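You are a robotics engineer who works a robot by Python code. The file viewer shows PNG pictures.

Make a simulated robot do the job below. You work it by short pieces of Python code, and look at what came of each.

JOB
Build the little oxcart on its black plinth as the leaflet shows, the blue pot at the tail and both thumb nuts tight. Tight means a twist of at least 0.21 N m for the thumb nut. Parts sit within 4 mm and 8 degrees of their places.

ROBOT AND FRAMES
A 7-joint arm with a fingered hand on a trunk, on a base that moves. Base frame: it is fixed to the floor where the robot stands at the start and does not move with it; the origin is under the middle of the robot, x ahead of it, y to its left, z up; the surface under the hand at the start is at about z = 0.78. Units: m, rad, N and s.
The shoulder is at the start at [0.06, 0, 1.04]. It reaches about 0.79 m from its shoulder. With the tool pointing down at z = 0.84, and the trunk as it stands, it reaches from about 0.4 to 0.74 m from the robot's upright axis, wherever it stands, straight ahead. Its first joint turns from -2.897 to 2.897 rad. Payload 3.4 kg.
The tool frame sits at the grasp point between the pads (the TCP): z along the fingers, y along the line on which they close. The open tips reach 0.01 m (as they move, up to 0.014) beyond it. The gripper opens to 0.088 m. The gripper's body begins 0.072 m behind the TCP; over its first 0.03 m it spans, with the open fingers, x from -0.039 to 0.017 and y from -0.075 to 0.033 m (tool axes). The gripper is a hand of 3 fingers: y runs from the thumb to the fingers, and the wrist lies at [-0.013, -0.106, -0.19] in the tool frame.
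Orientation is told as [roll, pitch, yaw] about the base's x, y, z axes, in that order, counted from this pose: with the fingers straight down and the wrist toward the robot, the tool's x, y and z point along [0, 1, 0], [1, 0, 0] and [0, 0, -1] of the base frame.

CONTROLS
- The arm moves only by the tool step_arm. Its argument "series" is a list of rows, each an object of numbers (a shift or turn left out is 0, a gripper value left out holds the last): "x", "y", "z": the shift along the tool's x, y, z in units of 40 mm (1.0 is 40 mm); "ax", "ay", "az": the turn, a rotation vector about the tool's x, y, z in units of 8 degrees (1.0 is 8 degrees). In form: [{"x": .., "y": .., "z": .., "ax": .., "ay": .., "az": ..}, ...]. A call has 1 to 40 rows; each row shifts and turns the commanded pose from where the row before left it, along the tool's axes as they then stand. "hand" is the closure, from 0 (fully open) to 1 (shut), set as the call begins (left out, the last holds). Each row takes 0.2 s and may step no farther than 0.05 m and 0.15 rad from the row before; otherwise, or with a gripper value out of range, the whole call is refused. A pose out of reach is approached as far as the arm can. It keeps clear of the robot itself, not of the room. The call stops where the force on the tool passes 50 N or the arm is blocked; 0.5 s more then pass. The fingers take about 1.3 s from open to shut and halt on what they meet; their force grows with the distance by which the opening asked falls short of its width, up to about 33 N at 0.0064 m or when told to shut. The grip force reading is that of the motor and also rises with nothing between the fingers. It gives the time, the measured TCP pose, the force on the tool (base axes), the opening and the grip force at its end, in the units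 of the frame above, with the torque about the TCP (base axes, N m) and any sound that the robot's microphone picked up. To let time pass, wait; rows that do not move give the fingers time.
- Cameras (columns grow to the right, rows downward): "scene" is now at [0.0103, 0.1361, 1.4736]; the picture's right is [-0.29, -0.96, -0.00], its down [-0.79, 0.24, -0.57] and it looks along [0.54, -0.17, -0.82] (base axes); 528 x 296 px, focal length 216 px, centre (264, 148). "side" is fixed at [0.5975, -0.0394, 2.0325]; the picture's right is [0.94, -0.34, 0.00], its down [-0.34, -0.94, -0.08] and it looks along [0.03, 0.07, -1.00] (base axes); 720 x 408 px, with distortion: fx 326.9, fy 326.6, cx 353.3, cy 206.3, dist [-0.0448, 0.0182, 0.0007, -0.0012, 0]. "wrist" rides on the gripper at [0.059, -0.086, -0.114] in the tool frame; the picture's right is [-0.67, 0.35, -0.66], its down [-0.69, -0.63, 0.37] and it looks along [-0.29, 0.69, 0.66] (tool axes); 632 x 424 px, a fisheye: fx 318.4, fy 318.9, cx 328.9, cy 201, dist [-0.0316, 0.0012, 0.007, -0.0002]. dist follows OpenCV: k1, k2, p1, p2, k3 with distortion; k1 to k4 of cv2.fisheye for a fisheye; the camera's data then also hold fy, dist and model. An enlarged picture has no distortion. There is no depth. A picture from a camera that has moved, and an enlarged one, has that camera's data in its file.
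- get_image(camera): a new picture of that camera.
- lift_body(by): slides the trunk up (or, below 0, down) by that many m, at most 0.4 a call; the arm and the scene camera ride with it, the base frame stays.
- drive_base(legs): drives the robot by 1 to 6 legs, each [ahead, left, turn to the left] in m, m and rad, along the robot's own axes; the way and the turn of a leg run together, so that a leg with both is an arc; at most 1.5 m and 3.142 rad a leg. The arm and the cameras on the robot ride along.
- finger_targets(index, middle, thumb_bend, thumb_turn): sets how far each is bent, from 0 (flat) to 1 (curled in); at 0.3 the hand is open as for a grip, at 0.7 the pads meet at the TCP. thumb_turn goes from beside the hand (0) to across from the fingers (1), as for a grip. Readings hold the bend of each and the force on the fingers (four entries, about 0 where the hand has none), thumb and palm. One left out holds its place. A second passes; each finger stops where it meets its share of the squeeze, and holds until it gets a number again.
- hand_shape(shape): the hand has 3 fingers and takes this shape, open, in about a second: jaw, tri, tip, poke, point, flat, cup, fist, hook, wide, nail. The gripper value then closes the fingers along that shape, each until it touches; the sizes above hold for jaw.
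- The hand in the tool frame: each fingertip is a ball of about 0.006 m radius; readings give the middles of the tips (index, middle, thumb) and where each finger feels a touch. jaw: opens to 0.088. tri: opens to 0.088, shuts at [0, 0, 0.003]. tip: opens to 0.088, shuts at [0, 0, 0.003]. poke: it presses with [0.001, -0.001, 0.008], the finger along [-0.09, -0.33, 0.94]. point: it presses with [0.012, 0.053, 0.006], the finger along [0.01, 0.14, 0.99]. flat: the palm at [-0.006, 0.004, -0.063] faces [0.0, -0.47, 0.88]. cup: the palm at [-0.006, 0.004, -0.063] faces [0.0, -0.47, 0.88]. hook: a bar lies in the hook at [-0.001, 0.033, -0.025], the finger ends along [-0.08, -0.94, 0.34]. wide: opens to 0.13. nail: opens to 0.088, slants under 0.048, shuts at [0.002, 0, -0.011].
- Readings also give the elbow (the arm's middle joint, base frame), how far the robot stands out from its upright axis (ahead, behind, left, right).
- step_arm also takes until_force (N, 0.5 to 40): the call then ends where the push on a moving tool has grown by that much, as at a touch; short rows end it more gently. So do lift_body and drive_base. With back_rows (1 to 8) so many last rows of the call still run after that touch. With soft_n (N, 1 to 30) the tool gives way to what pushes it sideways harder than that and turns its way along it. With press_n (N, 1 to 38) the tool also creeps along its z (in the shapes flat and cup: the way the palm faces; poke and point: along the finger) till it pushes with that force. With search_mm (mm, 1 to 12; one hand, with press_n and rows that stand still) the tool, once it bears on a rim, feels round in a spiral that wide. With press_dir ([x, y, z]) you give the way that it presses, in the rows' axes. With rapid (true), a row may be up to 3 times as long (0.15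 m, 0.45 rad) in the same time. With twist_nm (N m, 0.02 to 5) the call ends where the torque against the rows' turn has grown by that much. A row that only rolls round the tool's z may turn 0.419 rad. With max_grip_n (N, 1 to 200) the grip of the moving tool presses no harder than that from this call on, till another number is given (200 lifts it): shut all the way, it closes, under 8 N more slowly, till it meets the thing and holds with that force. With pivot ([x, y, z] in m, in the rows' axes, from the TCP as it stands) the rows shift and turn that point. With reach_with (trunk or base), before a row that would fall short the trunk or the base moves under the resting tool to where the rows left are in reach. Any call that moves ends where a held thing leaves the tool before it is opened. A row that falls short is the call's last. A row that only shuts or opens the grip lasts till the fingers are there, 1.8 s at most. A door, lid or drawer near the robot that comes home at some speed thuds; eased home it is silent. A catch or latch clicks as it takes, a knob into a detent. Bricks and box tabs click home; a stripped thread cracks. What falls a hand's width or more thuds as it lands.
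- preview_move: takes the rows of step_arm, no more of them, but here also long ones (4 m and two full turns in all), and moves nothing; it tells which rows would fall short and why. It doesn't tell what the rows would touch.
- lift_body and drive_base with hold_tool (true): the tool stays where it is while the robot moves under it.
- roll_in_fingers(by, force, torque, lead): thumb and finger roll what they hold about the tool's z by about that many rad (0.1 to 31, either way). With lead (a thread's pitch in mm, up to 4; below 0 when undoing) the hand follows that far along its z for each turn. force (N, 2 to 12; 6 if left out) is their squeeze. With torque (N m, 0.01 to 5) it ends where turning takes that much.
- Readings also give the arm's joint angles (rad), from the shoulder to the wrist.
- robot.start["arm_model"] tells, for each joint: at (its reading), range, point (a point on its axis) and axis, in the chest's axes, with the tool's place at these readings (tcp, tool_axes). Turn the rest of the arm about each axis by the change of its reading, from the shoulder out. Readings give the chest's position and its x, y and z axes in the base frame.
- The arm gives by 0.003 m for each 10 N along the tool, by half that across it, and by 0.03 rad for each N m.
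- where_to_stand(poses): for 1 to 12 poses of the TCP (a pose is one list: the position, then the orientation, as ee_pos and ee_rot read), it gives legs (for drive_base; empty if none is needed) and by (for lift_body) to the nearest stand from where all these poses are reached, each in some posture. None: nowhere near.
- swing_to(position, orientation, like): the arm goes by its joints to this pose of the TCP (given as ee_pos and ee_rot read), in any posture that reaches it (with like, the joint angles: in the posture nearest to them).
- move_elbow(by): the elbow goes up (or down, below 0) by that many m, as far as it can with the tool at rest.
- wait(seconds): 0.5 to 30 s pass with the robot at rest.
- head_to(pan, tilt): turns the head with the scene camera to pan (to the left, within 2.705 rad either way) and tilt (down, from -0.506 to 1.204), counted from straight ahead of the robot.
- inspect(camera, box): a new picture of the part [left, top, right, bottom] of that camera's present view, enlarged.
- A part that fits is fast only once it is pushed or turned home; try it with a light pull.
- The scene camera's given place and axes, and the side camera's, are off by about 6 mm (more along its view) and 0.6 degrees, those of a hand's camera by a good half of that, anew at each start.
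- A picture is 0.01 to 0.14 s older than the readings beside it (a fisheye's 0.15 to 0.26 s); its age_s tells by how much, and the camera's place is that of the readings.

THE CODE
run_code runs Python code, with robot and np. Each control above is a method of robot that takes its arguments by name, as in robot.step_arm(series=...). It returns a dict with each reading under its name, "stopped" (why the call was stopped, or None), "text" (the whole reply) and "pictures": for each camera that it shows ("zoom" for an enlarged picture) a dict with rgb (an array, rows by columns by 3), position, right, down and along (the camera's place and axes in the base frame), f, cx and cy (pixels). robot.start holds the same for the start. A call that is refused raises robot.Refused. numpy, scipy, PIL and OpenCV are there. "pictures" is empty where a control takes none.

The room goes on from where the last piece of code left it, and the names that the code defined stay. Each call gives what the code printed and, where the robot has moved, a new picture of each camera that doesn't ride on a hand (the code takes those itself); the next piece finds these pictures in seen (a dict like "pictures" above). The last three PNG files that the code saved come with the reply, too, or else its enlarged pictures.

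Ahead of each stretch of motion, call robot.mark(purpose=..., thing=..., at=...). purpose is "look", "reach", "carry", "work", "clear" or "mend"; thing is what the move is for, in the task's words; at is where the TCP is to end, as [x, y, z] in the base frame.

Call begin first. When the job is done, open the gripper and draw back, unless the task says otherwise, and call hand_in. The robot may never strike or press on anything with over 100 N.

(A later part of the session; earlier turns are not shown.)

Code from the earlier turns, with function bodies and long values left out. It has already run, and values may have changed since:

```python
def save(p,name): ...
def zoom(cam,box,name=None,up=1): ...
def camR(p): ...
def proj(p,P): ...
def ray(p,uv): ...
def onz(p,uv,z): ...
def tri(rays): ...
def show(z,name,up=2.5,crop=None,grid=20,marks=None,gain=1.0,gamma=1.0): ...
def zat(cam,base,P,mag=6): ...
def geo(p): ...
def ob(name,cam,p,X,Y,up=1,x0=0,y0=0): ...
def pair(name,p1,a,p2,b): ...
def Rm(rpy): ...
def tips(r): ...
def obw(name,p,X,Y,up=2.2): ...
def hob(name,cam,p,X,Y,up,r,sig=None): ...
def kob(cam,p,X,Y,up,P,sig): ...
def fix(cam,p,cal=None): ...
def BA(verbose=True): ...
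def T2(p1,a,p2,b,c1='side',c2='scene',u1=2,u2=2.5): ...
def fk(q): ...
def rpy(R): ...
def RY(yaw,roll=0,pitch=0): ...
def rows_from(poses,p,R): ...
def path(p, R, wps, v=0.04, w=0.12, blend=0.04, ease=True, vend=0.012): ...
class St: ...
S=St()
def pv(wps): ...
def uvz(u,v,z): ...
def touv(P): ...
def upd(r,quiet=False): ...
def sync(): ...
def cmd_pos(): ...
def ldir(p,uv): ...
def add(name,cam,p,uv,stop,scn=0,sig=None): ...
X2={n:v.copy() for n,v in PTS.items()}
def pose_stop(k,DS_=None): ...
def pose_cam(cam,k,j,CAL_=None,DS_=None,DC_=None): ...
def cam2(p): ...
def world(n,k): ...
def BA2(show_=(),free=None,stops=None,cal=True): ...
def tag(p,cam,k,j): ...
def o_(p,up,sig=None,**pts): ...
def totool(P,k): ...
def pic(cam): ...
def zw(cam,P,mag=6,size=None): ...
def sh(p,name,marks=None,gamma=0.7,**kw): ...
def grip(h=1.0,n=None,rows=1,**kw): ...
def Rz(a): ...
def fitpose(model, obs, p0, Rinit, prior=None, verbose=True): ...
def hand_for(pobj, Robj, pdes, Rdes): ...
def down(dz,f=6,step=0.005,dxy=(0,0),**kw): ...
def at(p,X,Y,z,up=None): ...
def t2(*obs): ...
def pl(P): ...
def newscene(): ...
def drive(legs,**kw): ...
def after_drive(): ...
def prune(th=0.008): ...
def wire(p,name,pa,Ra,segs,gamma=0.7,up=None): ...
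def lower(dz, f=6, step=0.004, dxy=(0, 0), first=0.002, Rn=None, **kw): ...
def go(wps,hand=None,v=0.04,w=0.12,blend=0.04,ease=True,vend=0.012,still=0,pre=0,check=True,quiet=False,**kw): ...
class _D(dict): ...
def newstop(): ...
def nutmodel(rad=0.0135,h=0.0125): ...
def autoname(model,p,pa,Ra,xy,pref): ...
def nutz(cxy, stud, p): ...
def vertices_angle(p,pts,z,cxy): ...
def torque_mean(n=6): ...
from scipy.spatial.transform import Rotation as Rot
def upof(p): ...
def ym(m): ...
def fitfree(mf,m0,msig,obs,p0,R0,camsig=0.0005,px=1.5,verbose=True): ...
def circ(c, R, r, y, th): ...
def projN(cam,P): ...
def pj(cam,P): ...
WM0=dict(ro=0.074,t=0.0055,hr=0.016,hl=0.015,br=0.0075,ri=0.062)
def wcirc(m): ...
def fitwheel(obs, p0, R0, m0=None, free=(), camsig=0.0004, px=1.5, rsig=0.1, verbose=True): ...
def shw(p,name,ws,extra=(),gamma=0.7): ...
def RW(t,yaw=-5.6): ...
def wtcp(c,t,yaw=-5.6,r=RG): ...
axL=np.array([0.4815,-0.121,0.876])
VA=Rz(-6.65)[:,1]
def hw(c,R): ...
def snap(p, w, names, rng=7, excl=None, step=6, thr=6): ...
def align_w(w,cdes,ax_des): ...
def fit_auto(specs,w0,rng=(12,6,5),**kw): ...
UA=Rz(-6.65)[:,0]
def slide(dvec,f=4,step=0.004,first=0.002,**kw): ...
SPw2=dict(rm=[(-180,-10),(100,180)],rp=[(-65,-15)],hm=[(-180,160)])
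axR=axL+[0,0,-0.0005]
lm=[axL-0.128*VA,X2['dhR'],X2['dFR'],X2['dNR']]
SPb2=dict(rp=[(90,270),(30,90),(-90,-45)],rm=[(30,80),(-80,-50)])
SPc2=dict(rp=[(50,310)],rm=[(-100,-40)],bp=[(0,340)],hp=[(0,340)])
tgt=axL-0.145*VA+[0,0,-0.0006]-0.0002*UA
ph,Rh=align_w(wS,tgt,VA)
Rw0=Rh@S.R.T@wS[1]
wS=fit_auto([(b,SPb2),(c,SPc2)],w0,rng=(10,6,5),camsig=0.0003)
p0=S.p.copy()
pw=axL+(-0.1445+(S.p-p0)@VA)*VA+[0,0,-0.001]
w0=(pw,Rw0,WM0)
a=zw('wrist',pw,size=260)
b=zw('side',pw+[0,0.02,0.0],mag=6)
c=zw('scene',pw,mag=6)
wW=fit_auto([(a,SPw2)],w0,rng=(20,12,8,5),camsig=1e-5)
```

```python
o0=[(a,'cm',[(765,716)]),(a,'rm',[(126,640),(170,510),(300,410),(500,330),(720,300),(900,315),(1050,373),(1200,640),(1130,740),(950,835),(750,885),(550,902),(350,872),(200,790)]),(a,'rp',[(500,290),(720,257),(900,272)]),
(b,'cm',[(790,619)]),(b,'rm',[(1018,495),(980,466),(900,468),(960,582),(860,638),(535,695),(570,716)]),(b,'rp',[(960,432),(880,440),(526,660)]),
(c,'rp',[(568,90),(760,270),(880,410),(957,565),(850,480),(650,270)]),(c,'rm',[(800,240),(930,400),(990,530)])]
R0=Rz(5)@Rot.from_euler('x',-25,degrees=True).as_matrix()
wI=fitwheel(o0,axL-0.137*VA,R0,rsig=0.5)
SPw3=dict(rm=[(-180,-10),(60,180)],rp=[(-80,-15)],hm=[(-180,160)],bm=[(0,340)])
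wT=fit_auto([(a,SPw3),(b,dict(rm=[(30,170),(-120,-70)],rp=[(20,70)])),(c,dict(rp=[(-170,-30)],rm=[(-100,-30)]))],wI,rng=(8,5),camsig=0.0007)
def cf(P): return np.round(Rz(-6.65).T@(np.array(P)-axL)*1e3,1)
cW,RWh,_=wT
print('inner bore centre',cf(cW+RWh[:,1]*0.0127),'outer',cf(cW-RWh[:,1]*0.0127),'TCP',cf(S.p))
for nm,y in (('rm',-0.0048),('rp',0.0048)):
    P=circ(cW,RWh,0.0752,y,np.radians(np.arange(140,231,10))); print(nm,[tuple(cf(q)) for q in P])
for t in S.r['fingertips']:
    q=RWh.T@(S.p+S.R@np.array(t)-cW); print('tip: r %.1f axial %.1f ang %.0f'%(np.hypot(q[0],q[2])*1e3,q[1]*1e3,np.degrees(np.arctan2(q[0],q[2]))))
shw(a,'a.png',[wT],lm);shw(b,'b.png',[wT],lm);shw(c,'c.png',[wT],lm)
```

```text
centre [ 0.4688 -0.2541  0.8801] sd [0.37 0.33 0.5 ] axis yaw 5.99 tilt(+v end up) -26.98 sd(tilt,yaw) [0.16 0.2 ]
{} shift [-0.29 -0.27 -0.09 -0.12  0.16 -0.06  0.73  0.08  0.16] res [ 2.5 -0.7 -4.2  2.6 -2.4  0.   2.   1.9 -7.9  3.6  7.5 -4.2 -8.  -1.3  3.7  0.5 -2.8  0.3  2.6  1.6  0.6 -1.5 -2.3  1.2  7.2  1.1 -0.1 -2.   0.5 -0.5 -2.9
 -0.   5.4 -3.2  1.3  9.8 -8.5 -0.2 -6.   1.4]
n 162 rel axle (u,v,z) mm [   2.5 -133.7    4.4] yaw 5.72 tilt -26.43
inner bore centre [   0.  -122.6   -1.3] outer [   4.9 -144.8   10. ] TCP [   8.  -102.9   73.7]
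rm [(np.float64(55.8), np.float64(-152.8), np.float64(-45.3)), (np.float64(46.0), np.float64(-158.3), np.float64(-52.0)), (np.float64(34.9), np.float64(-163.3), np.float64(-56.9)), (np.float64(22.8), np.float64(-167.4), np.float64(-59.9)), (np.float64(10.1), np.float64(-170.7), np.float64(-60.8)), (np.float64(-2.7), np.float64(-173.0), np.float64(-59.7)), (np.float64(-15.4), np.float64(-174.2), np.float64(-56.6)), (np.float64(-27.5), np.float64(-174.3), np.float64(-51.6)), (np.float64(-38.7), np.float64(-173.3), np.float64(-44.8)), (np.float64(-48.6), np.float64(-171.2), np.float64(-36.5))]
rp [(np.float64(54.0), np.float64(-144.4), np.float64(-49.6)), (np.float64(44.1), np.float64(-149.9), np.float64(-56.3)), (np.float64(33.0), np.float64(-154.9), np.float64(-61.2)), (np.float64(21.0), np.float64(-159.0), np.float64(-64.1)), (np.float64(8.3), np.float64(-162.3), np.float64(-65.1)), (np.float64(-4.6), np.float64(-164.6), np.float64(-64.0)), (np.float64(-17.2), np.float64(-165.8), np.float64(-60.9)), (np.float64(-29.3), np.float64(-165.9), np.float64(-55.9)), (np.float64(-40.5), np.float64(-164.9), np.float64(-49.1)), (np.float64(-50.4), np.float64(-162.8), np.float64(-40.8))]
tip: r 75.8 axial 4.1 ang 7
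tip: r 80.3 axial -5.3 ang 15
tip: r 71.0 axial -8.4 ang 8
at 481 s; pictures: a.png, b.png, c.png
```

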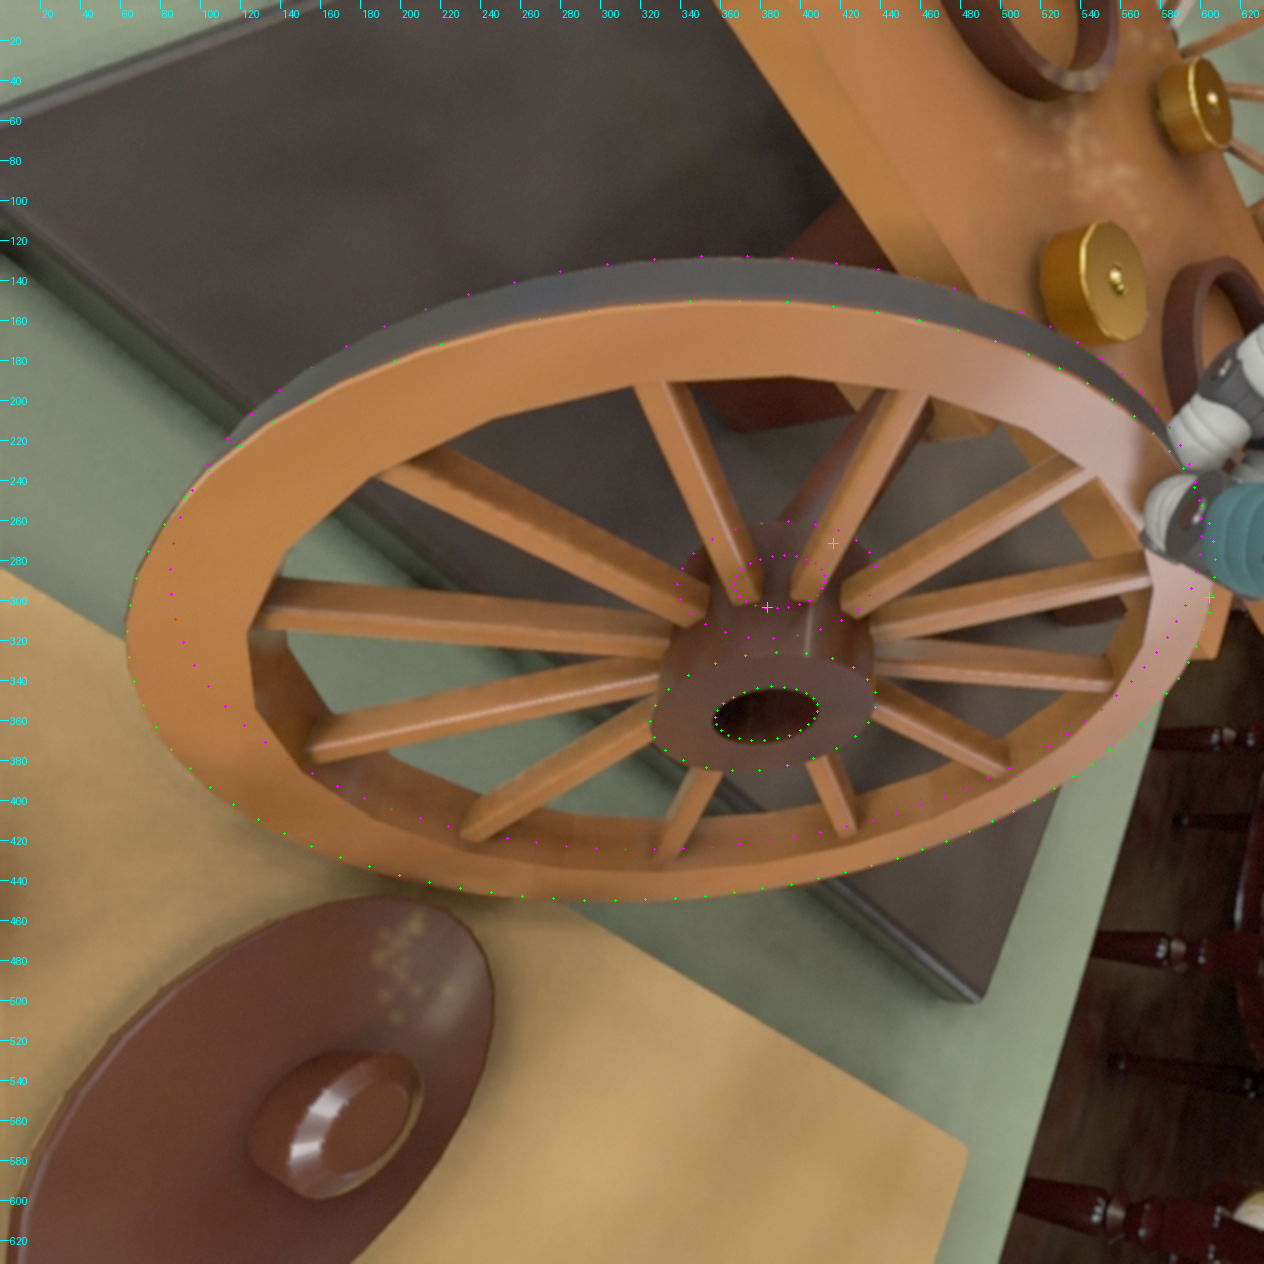

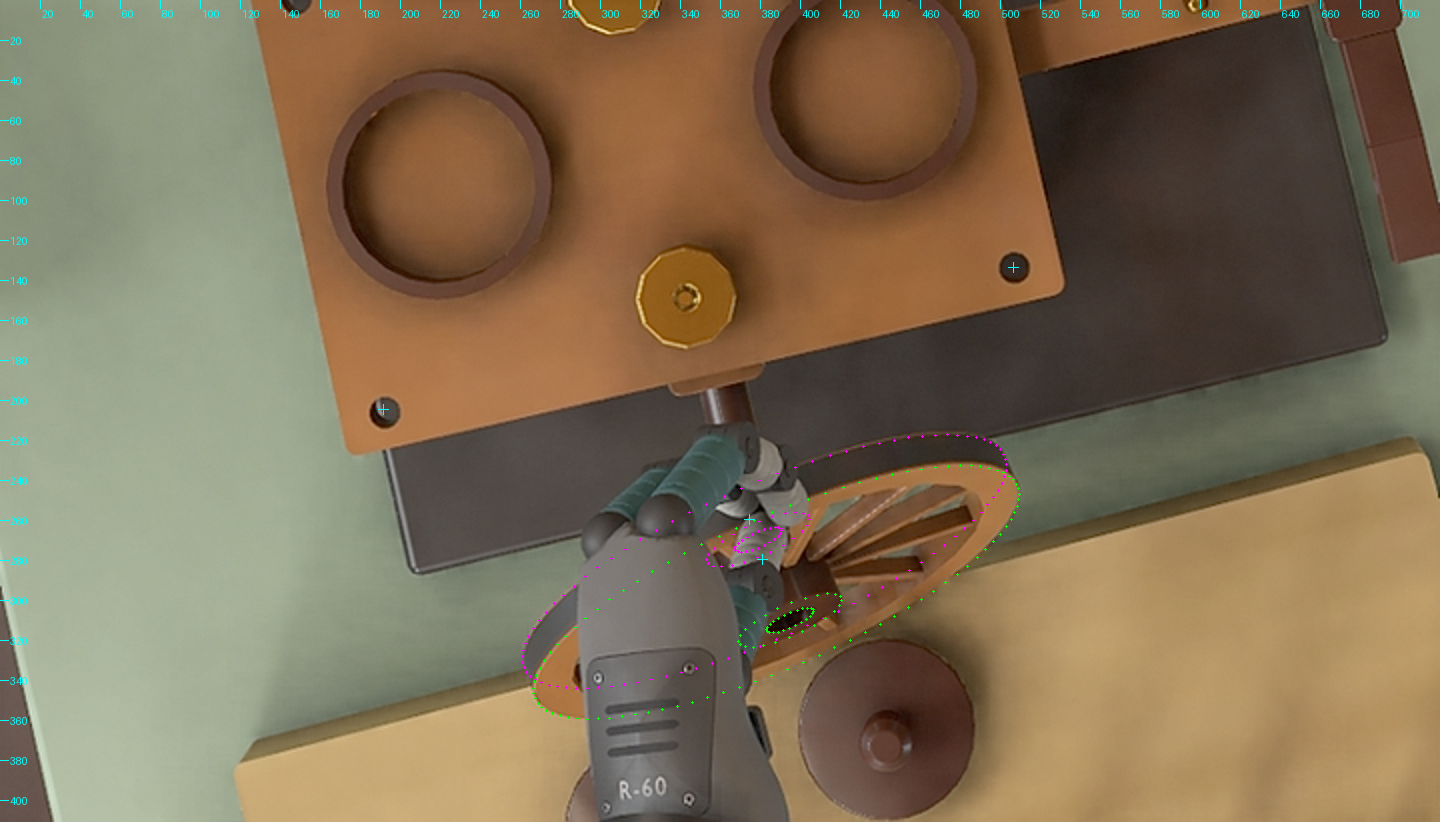

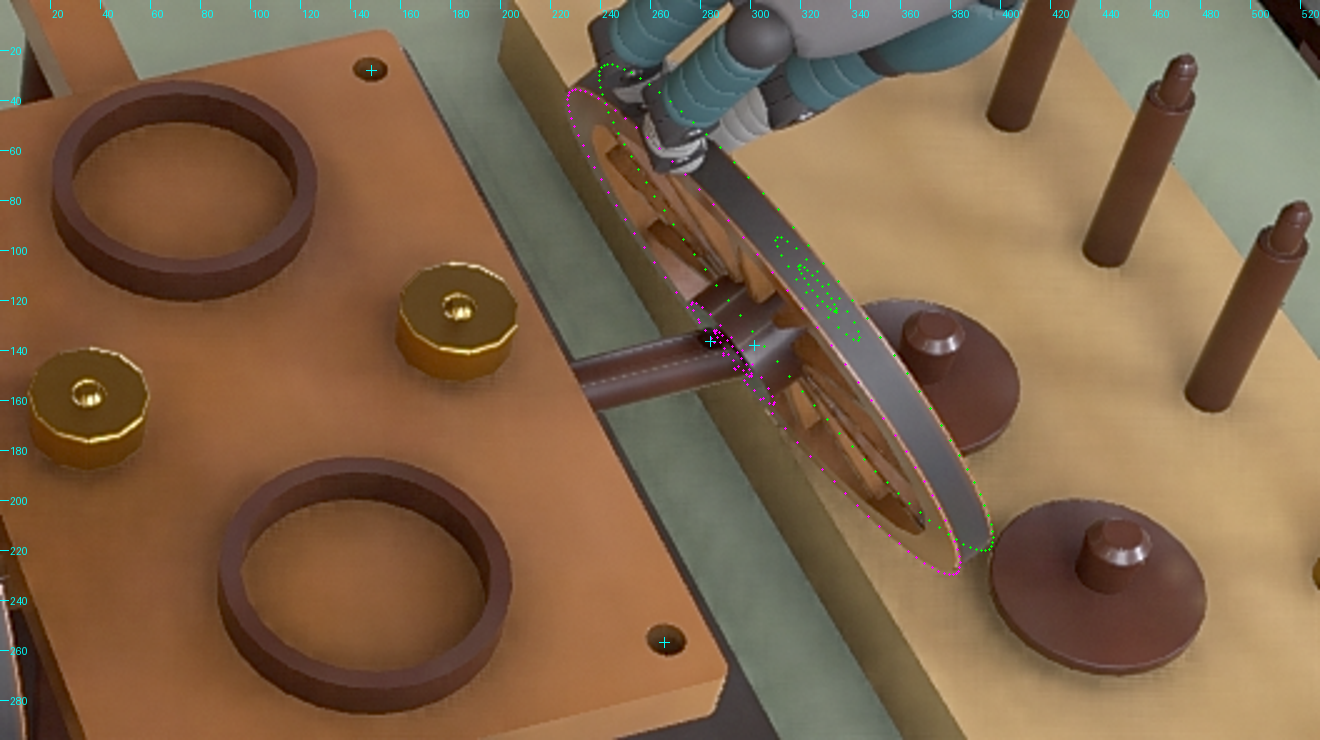

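```python
robot.mark(purpose='mend',thing='wheel',at=[float(x) for x in S.p])
go([(S.p+[0,0,0.0012],None)],hand=0.82,still=3)
newstop()
def lookR(w0,rng=(24,14,8,5)):
    global a,b,c
    a=zw('wrist',w0[0],size=280); b=zw('side',w0[0]+[0,0.02,0.0],mag=6); c=zw('scene',w0[0],mag=6)
    w=fit_auto([(a,SPw3)],w0,rng=rng,camsig=1e-5)
    return w
def tipsw(w):
    for t in S.r['fingertips']:
        q=w[1].T@(S.p+S.R@np.array(t)-w[0]); print('tip: r %.1f axial %.1f ang %.0f'%(np.hypot(q[0],q[2])*1e3,q[1]*1e3,np.degrees(np.arctan2(q[0],q[2]))))
w_=lookR(wT)
tipsw(w_)
shw(a,'a.png',[w_],lm);shw(b,'b.png',[w_],lm);shw(c,'c.png',[w_],lm)
```

```text
t 482.0 stop None pos [0.478, -0.2243, 0.9506] rot [-21.9  -8.3  84.2] F [0.6, -1.0, -0.1] T [0.02, 0.02, 0.01] gap 0.0144 grip 0.0
  q [1.391, 0.808, 0.942, 1.496, 0.237, 1.278, -2.33] ff [0.1, 0.1, 0.0, 0.0, 0.2, 0.1] tips [[0.0051, 0.0123, 0.0021], [-0.0089, 0.0087, 0.0018], [-0.001, -0.0128, 0.0023]] chest [0.0393, 0.0011, 1.0399]
  > mean force: [0.25, 0.19, 1.97]
  > joints allow a turn about the tool's z of: [1.571, -1.745]
n 89 rel axle (u,v,z) mm [   2.7 -132.5    7.3] yaw 5.84 tilt -23.66
tip: r 77.2 axial 11.3 ang 7
tip: r 81.3 axial 3.0 ang 15
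tip: r 65.7 axial -11.8 ang 9
at 482 s; pictures: scene, side, a.png, b.png, c.png
```

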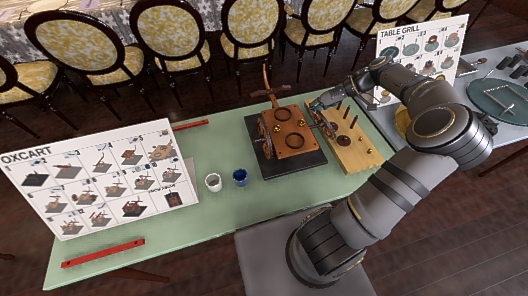

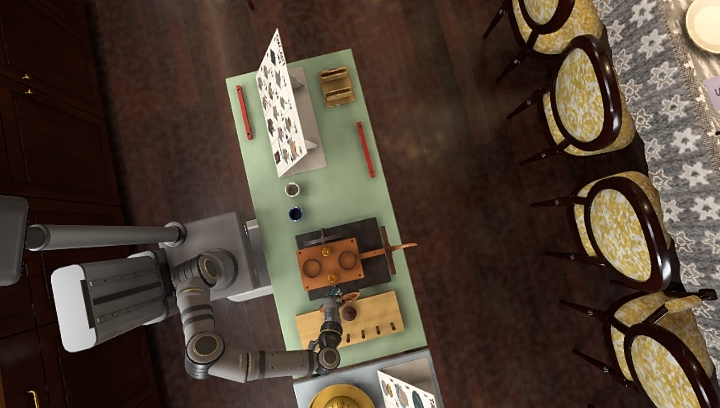

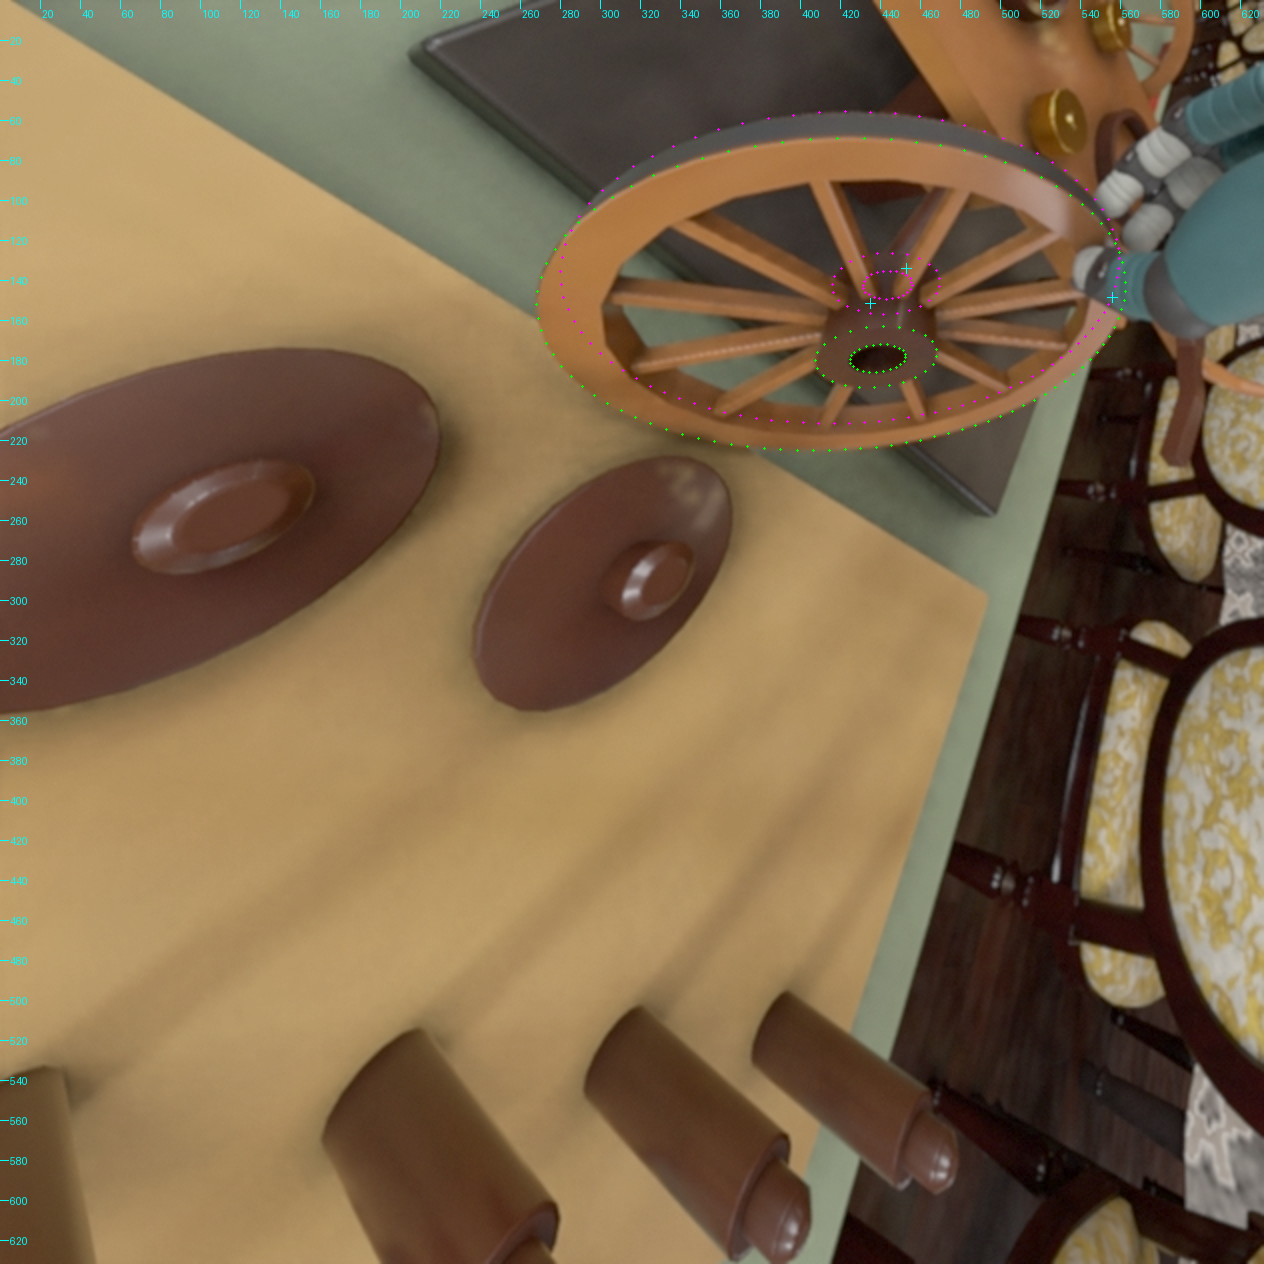

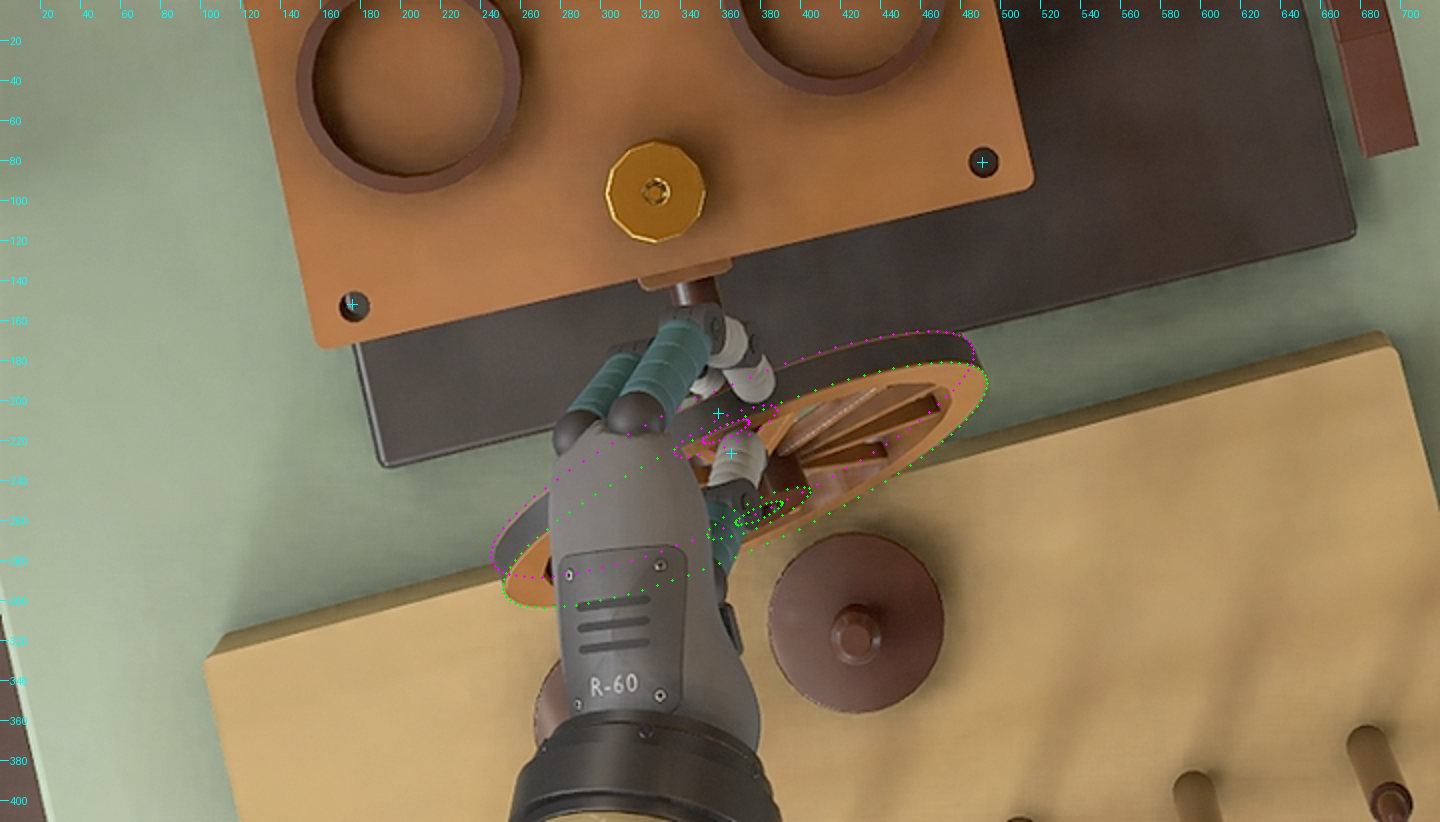

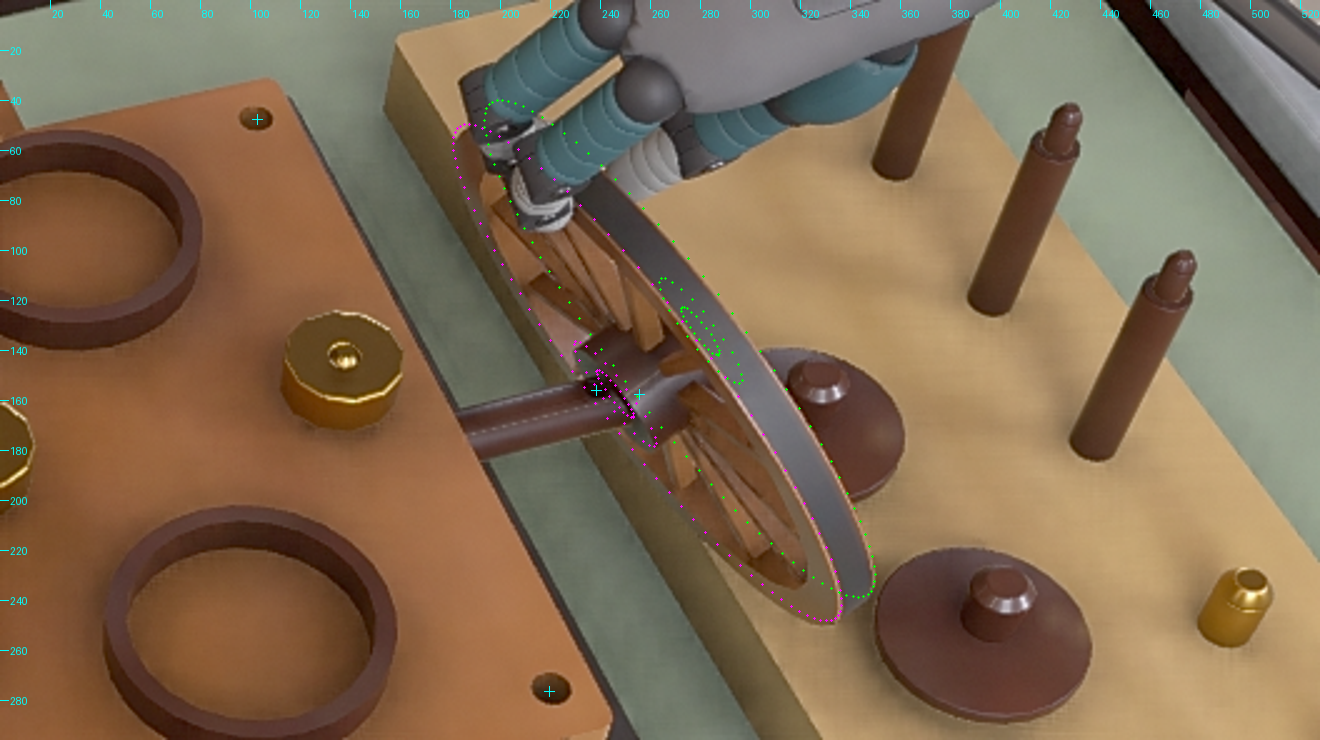

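```python
wT=fit_auto([(a,SPw3),(b,dict(rm=[(30,170),(-120,-70)],rp=[(20,70)])),(c,dict(rp=[(-170,-30)],rm=[(-100,-30)]))],w_,rng=(8,5),camsig=0.0007)
tipsw(wT)
th0=S.p+S.R@np.array([-0.0005,-0.0128,0.0023])
q=wT[1].T@(th0-wT[0]); ang=np.arctan2(q[0],q[2])
rad=wT[1]@np.array([np.sin(ang),0,np.cos(ang)])
ang2=ang-np.radians(3); rad2=wT[1]@np.array([np.sin(ang2),0,np.cos(ang2)])
yv=wT[1][:,1]; Rn=np.c_[np.cross(yv,-rad2),yv,-rad2]
th1=wT[0]+rad*0.0665+yv*(q[1]-0.0012)
print(cf(th0),cf(th1),np.degrees(Rot.from_matrix(Rn@S.R.T).magnitude()))
from scipy.spatial.transform import Slerp
sl=Slerp([0,1],Rot.from_matrix([S.R,Rn])); tl=np.array([-0.0005,-0.0183,0.0023])
wps=[]
for s in (0.03,0.2,0.4,0.6,0.8,1.0):
    R_=sl(s).as_matrix(); wps.append((th0+(th1-th0)*min(1,s*5+0.6)-R_@tl,R_))
print(pv(wps)['text'])
go(wps,hand=0.72,v=0.005,w=0.05,blend=0.001,still=2)
newstop()
w_=lookR(wT); tipsw(w_)
shw(a,'a.png',[w_],lm);shw(b,'b.png',[w_],lm);shw(c,'c.png',[w_],lm)
```

```text
n 162 rel axle (u,v,z) mm [   2.4 -132.6    6.3] yaw 5.90 tilt -23.27
tip: r 78.0 axial 11.4 ang 7
tip: r 82.2 axial 3.2 ang 15
tip: r 66.7 axial -11.7 ang 9
[   9.5 -115.2   71.1] [   9.7 -116.3   71.6] 42.48806374766413
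every row is in reach
fingertips at the last pose, as now bent (base frame): [[0.47, -0.21, 0.936], [0.484, -0.212, 0.936], [0.477, -0.232, 0.945]]
every row is in reach
fingertips at the last pose, as now bent (base frame): [[0.47, -0.21, 0.936], [0.484, -0.212, 0.936], [0.477, -0.232, 0.945]]
t 486.1 stop None pos [0.4756, -0.2189, 0.9422] rot [ 6.2 23.3 95.7] F [-0.1, 1.1, 0.5] T [0.0, 0.02, 0.03] gap 0.024 grip 0.0
  q [0.892, 0.686, 0.703, 1.363, -0.25, 1.422, -1.918] ff [0.0, 0.0, 0.0, 0.0, 0.3, 0.0] tips [[0.0049, 0.0178, 0.0042], [-0.0087, 0.0173, 0.0028], [0.0, -0.0195, 0.0019]] chest [0.0396, 0.0014, 1.0399]
  > mean force: [-0.03, -0.37, 0.17]
  > touch: [-, -, [0.0011, -0.0118, 0.0022]]
  > joints allow a turn about the tool's z of: [1.571, -1.396]
n 91 rel axle (u,v,z) mm [   3.7 -132.8    6. ] yaw 7.08 tilt -21.47
tip: r 64.2 axial 25.7 ang 4
tip: r 66.4 axial 24.9 ang 15
tip: r 67.5 axial -11.6 ang 7
at 486 s; pictures: scene, side, a.png, b.png, c.png
```

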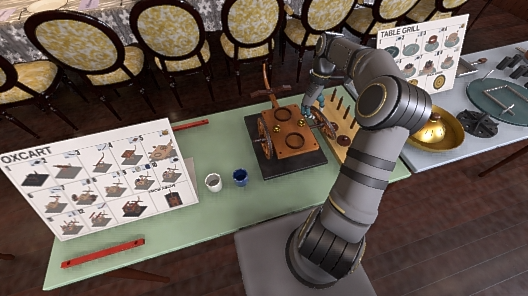

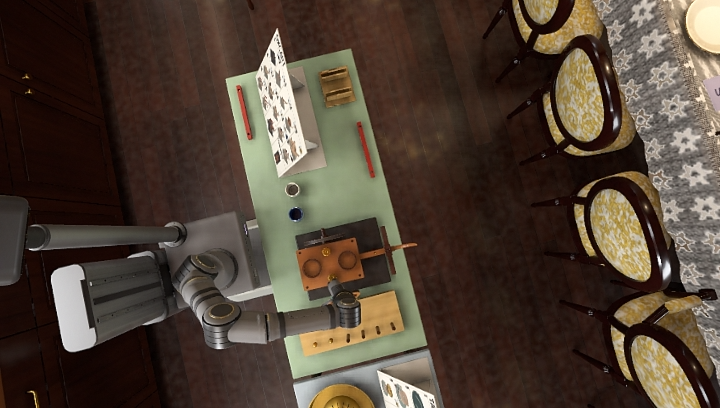

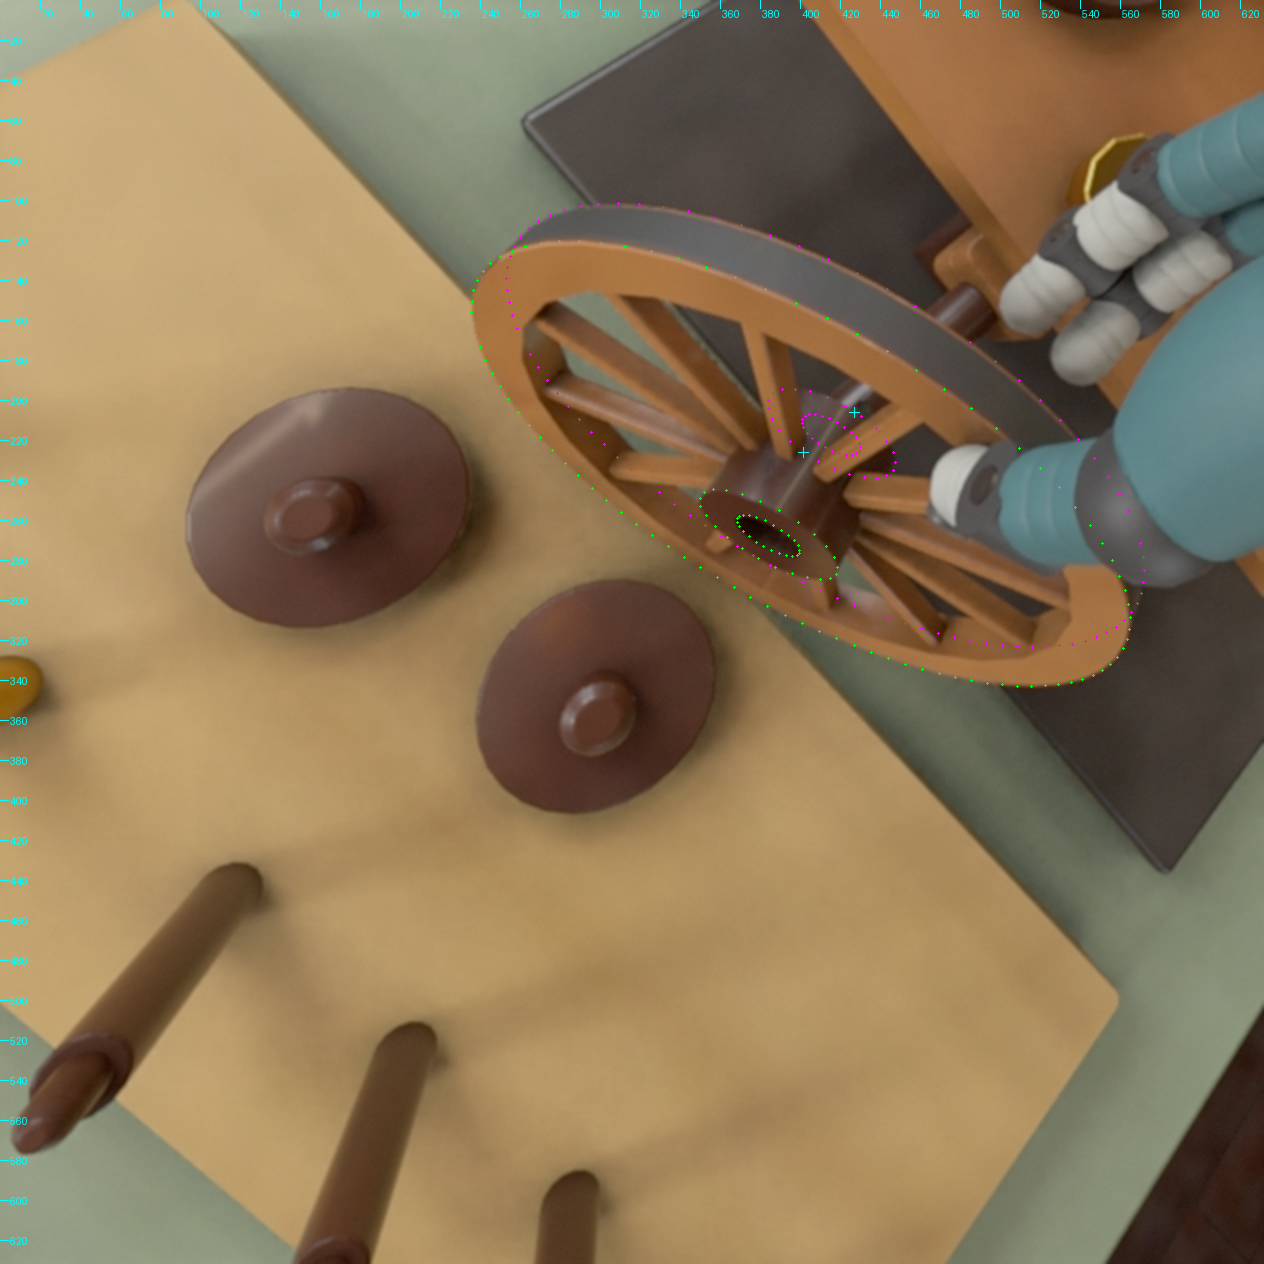

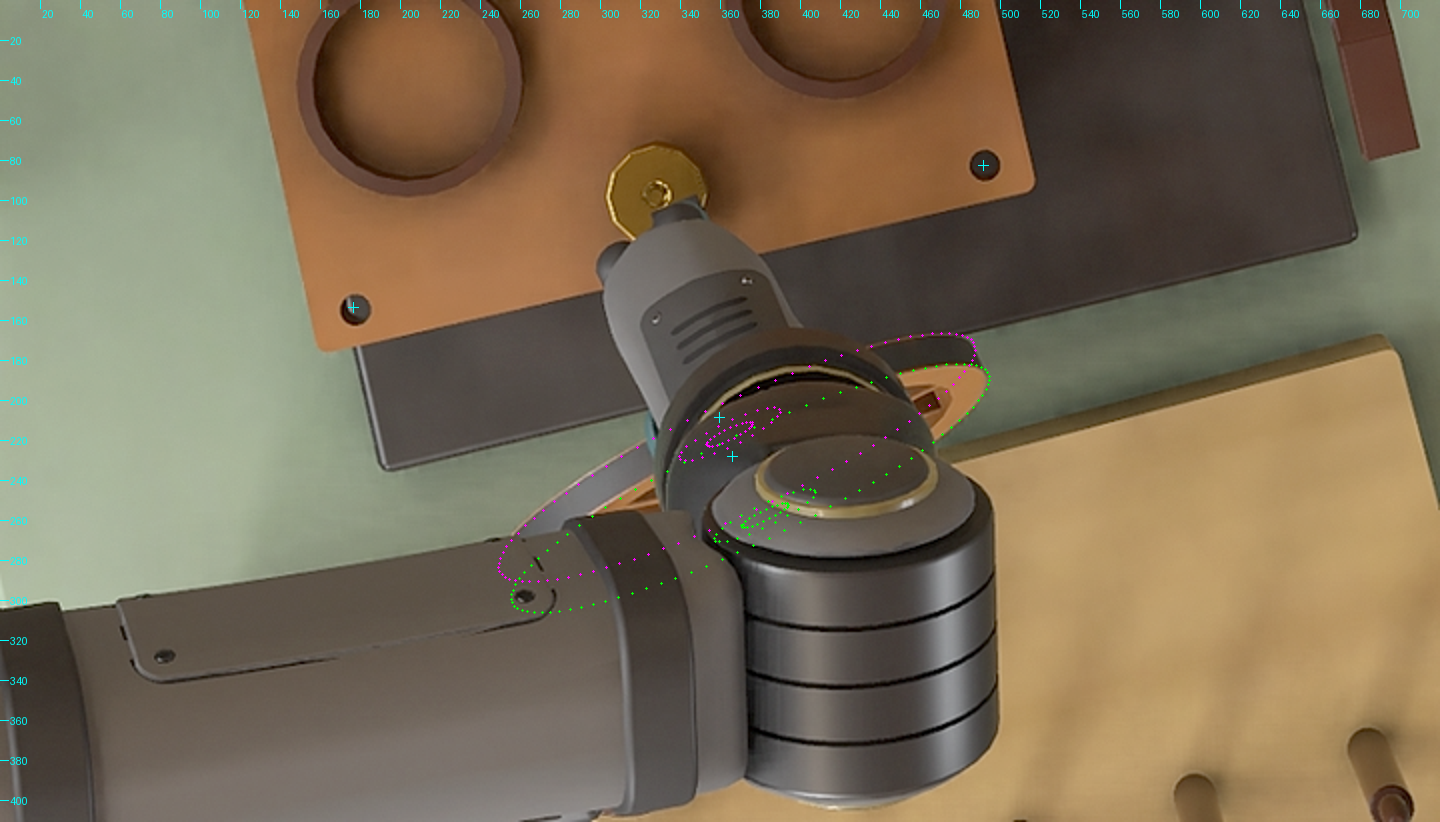

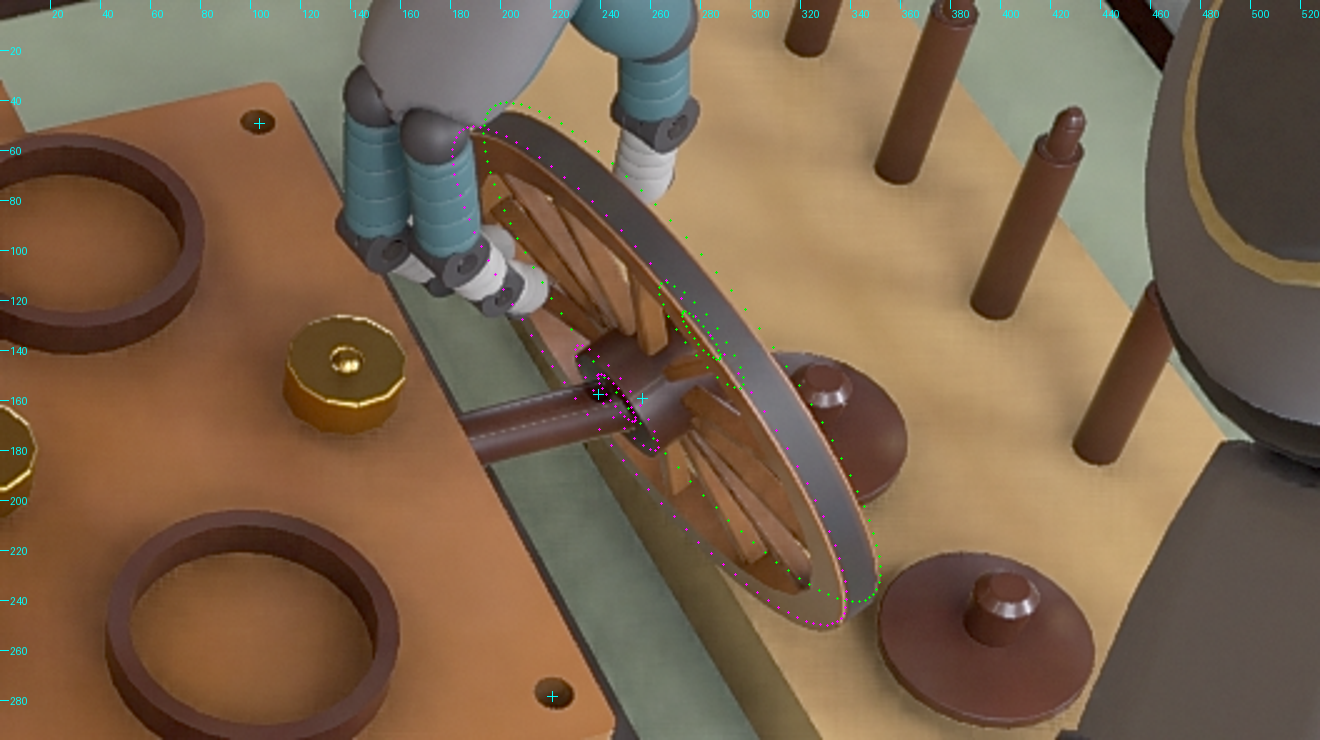

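```python
go([(S.p-0.0072*S.R[:,1]+0.0005*S.R[:,2],None)],hand=1.0,max_grip_n=6,v=0.008,still=4)
grip(1.0,12,rows=3)
newstop()
w_=lookR(w_); tipsw(w_)
wT=fit_auto([(a,SPw3),(c,dict(rp=[(-170,-30)],rm=[(-100,-30)]))],w_,rng=(8,5),camsig=0.0007)
print('inner bore centre',cf(wT[0]+wT[1][:,1]*0.0127))
shw(a,'a.png',[w_],lm);shw(c,'c.png',[wT],lm)
```

```text
t 487.6 stop None pos [0.4766, -0.2257, 0.9443] rot [ 6.1 23.1 95.6] F [0.3, -0.4, 1.1] T [0.01, 0.02, -0.03] gap 0.0021 grip 5.8
  q [0.89, 0.7, 0.698, 1.33, -0.253, 1.442, -1.93] ff [5.0, 1.4, 0.1, 0.0, 6.7, 0.1] tips [[0.0053, 0.0048, 0.0043], [-0.0096, 0.0069, 0.0039], [-0.0003, -0.0132, 0.0027]] chest [0.0395, 0.0014, 1.04]
  > mean force: [-0.08, -0.31, 0.42]
  > touch: [[0.0046, 0.0021, 0.0048], [-0.0094, 0.0018, 0.0033], [0.0002, -0.0091, 0.0014]]
  > joints allow a turn about the tool's z of: [1.571, -1.396]
t 488.3 stop None pos [0.4766, -0.2259, 0.9439] rot [ 6.1 23.1 95.6] F [-0.6, 0.0, 0.0] T [0.01, 0.03, -0.03] gap 0.0029 grip 11.9
  q [0.89, 0.7, 0.698, 1.33, -0.253, 1.442, -1.93] ff [8.5, 3.1, 0.0, 0.0, 11.5, 0.1] tips [[0.0053, 0.0048, 0.0043], [-0.0091, 0.0062, 0.0028], [-0.0003, -0.0132, 0.0027]] chest [0.0395, 0.0014, 1.0399]
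  > mean force: [0.19, -0.01, 0.02]
  > touch: [[0.0054, 0.0012, 0.0034], [-0.0097, 0.0025, 0.0027], [0.0001, -0.0087, 0.0017]]
  > joints allow a turn about the tool's z of: [1.571, -1.396]
n 95 rel axle (u,v,z) mm [   3.3 -132.7    5.2] yaw 7.36 tilt -18.54
tip: r 64.6 axial 8.3 ang 3
tip: r 66.9 axial 9.4 ang 16
tip: r 67.6 axial -9.7 ang 7
n 125 rel axle (u,v,z) mm [   2.8 -132.4    4.8] yaw 7.36 tilt -18.53
inner bore centre [  -0.1 -120.7    0.7]
at 488 s; pictures: scene, side, a.png, c.png
```

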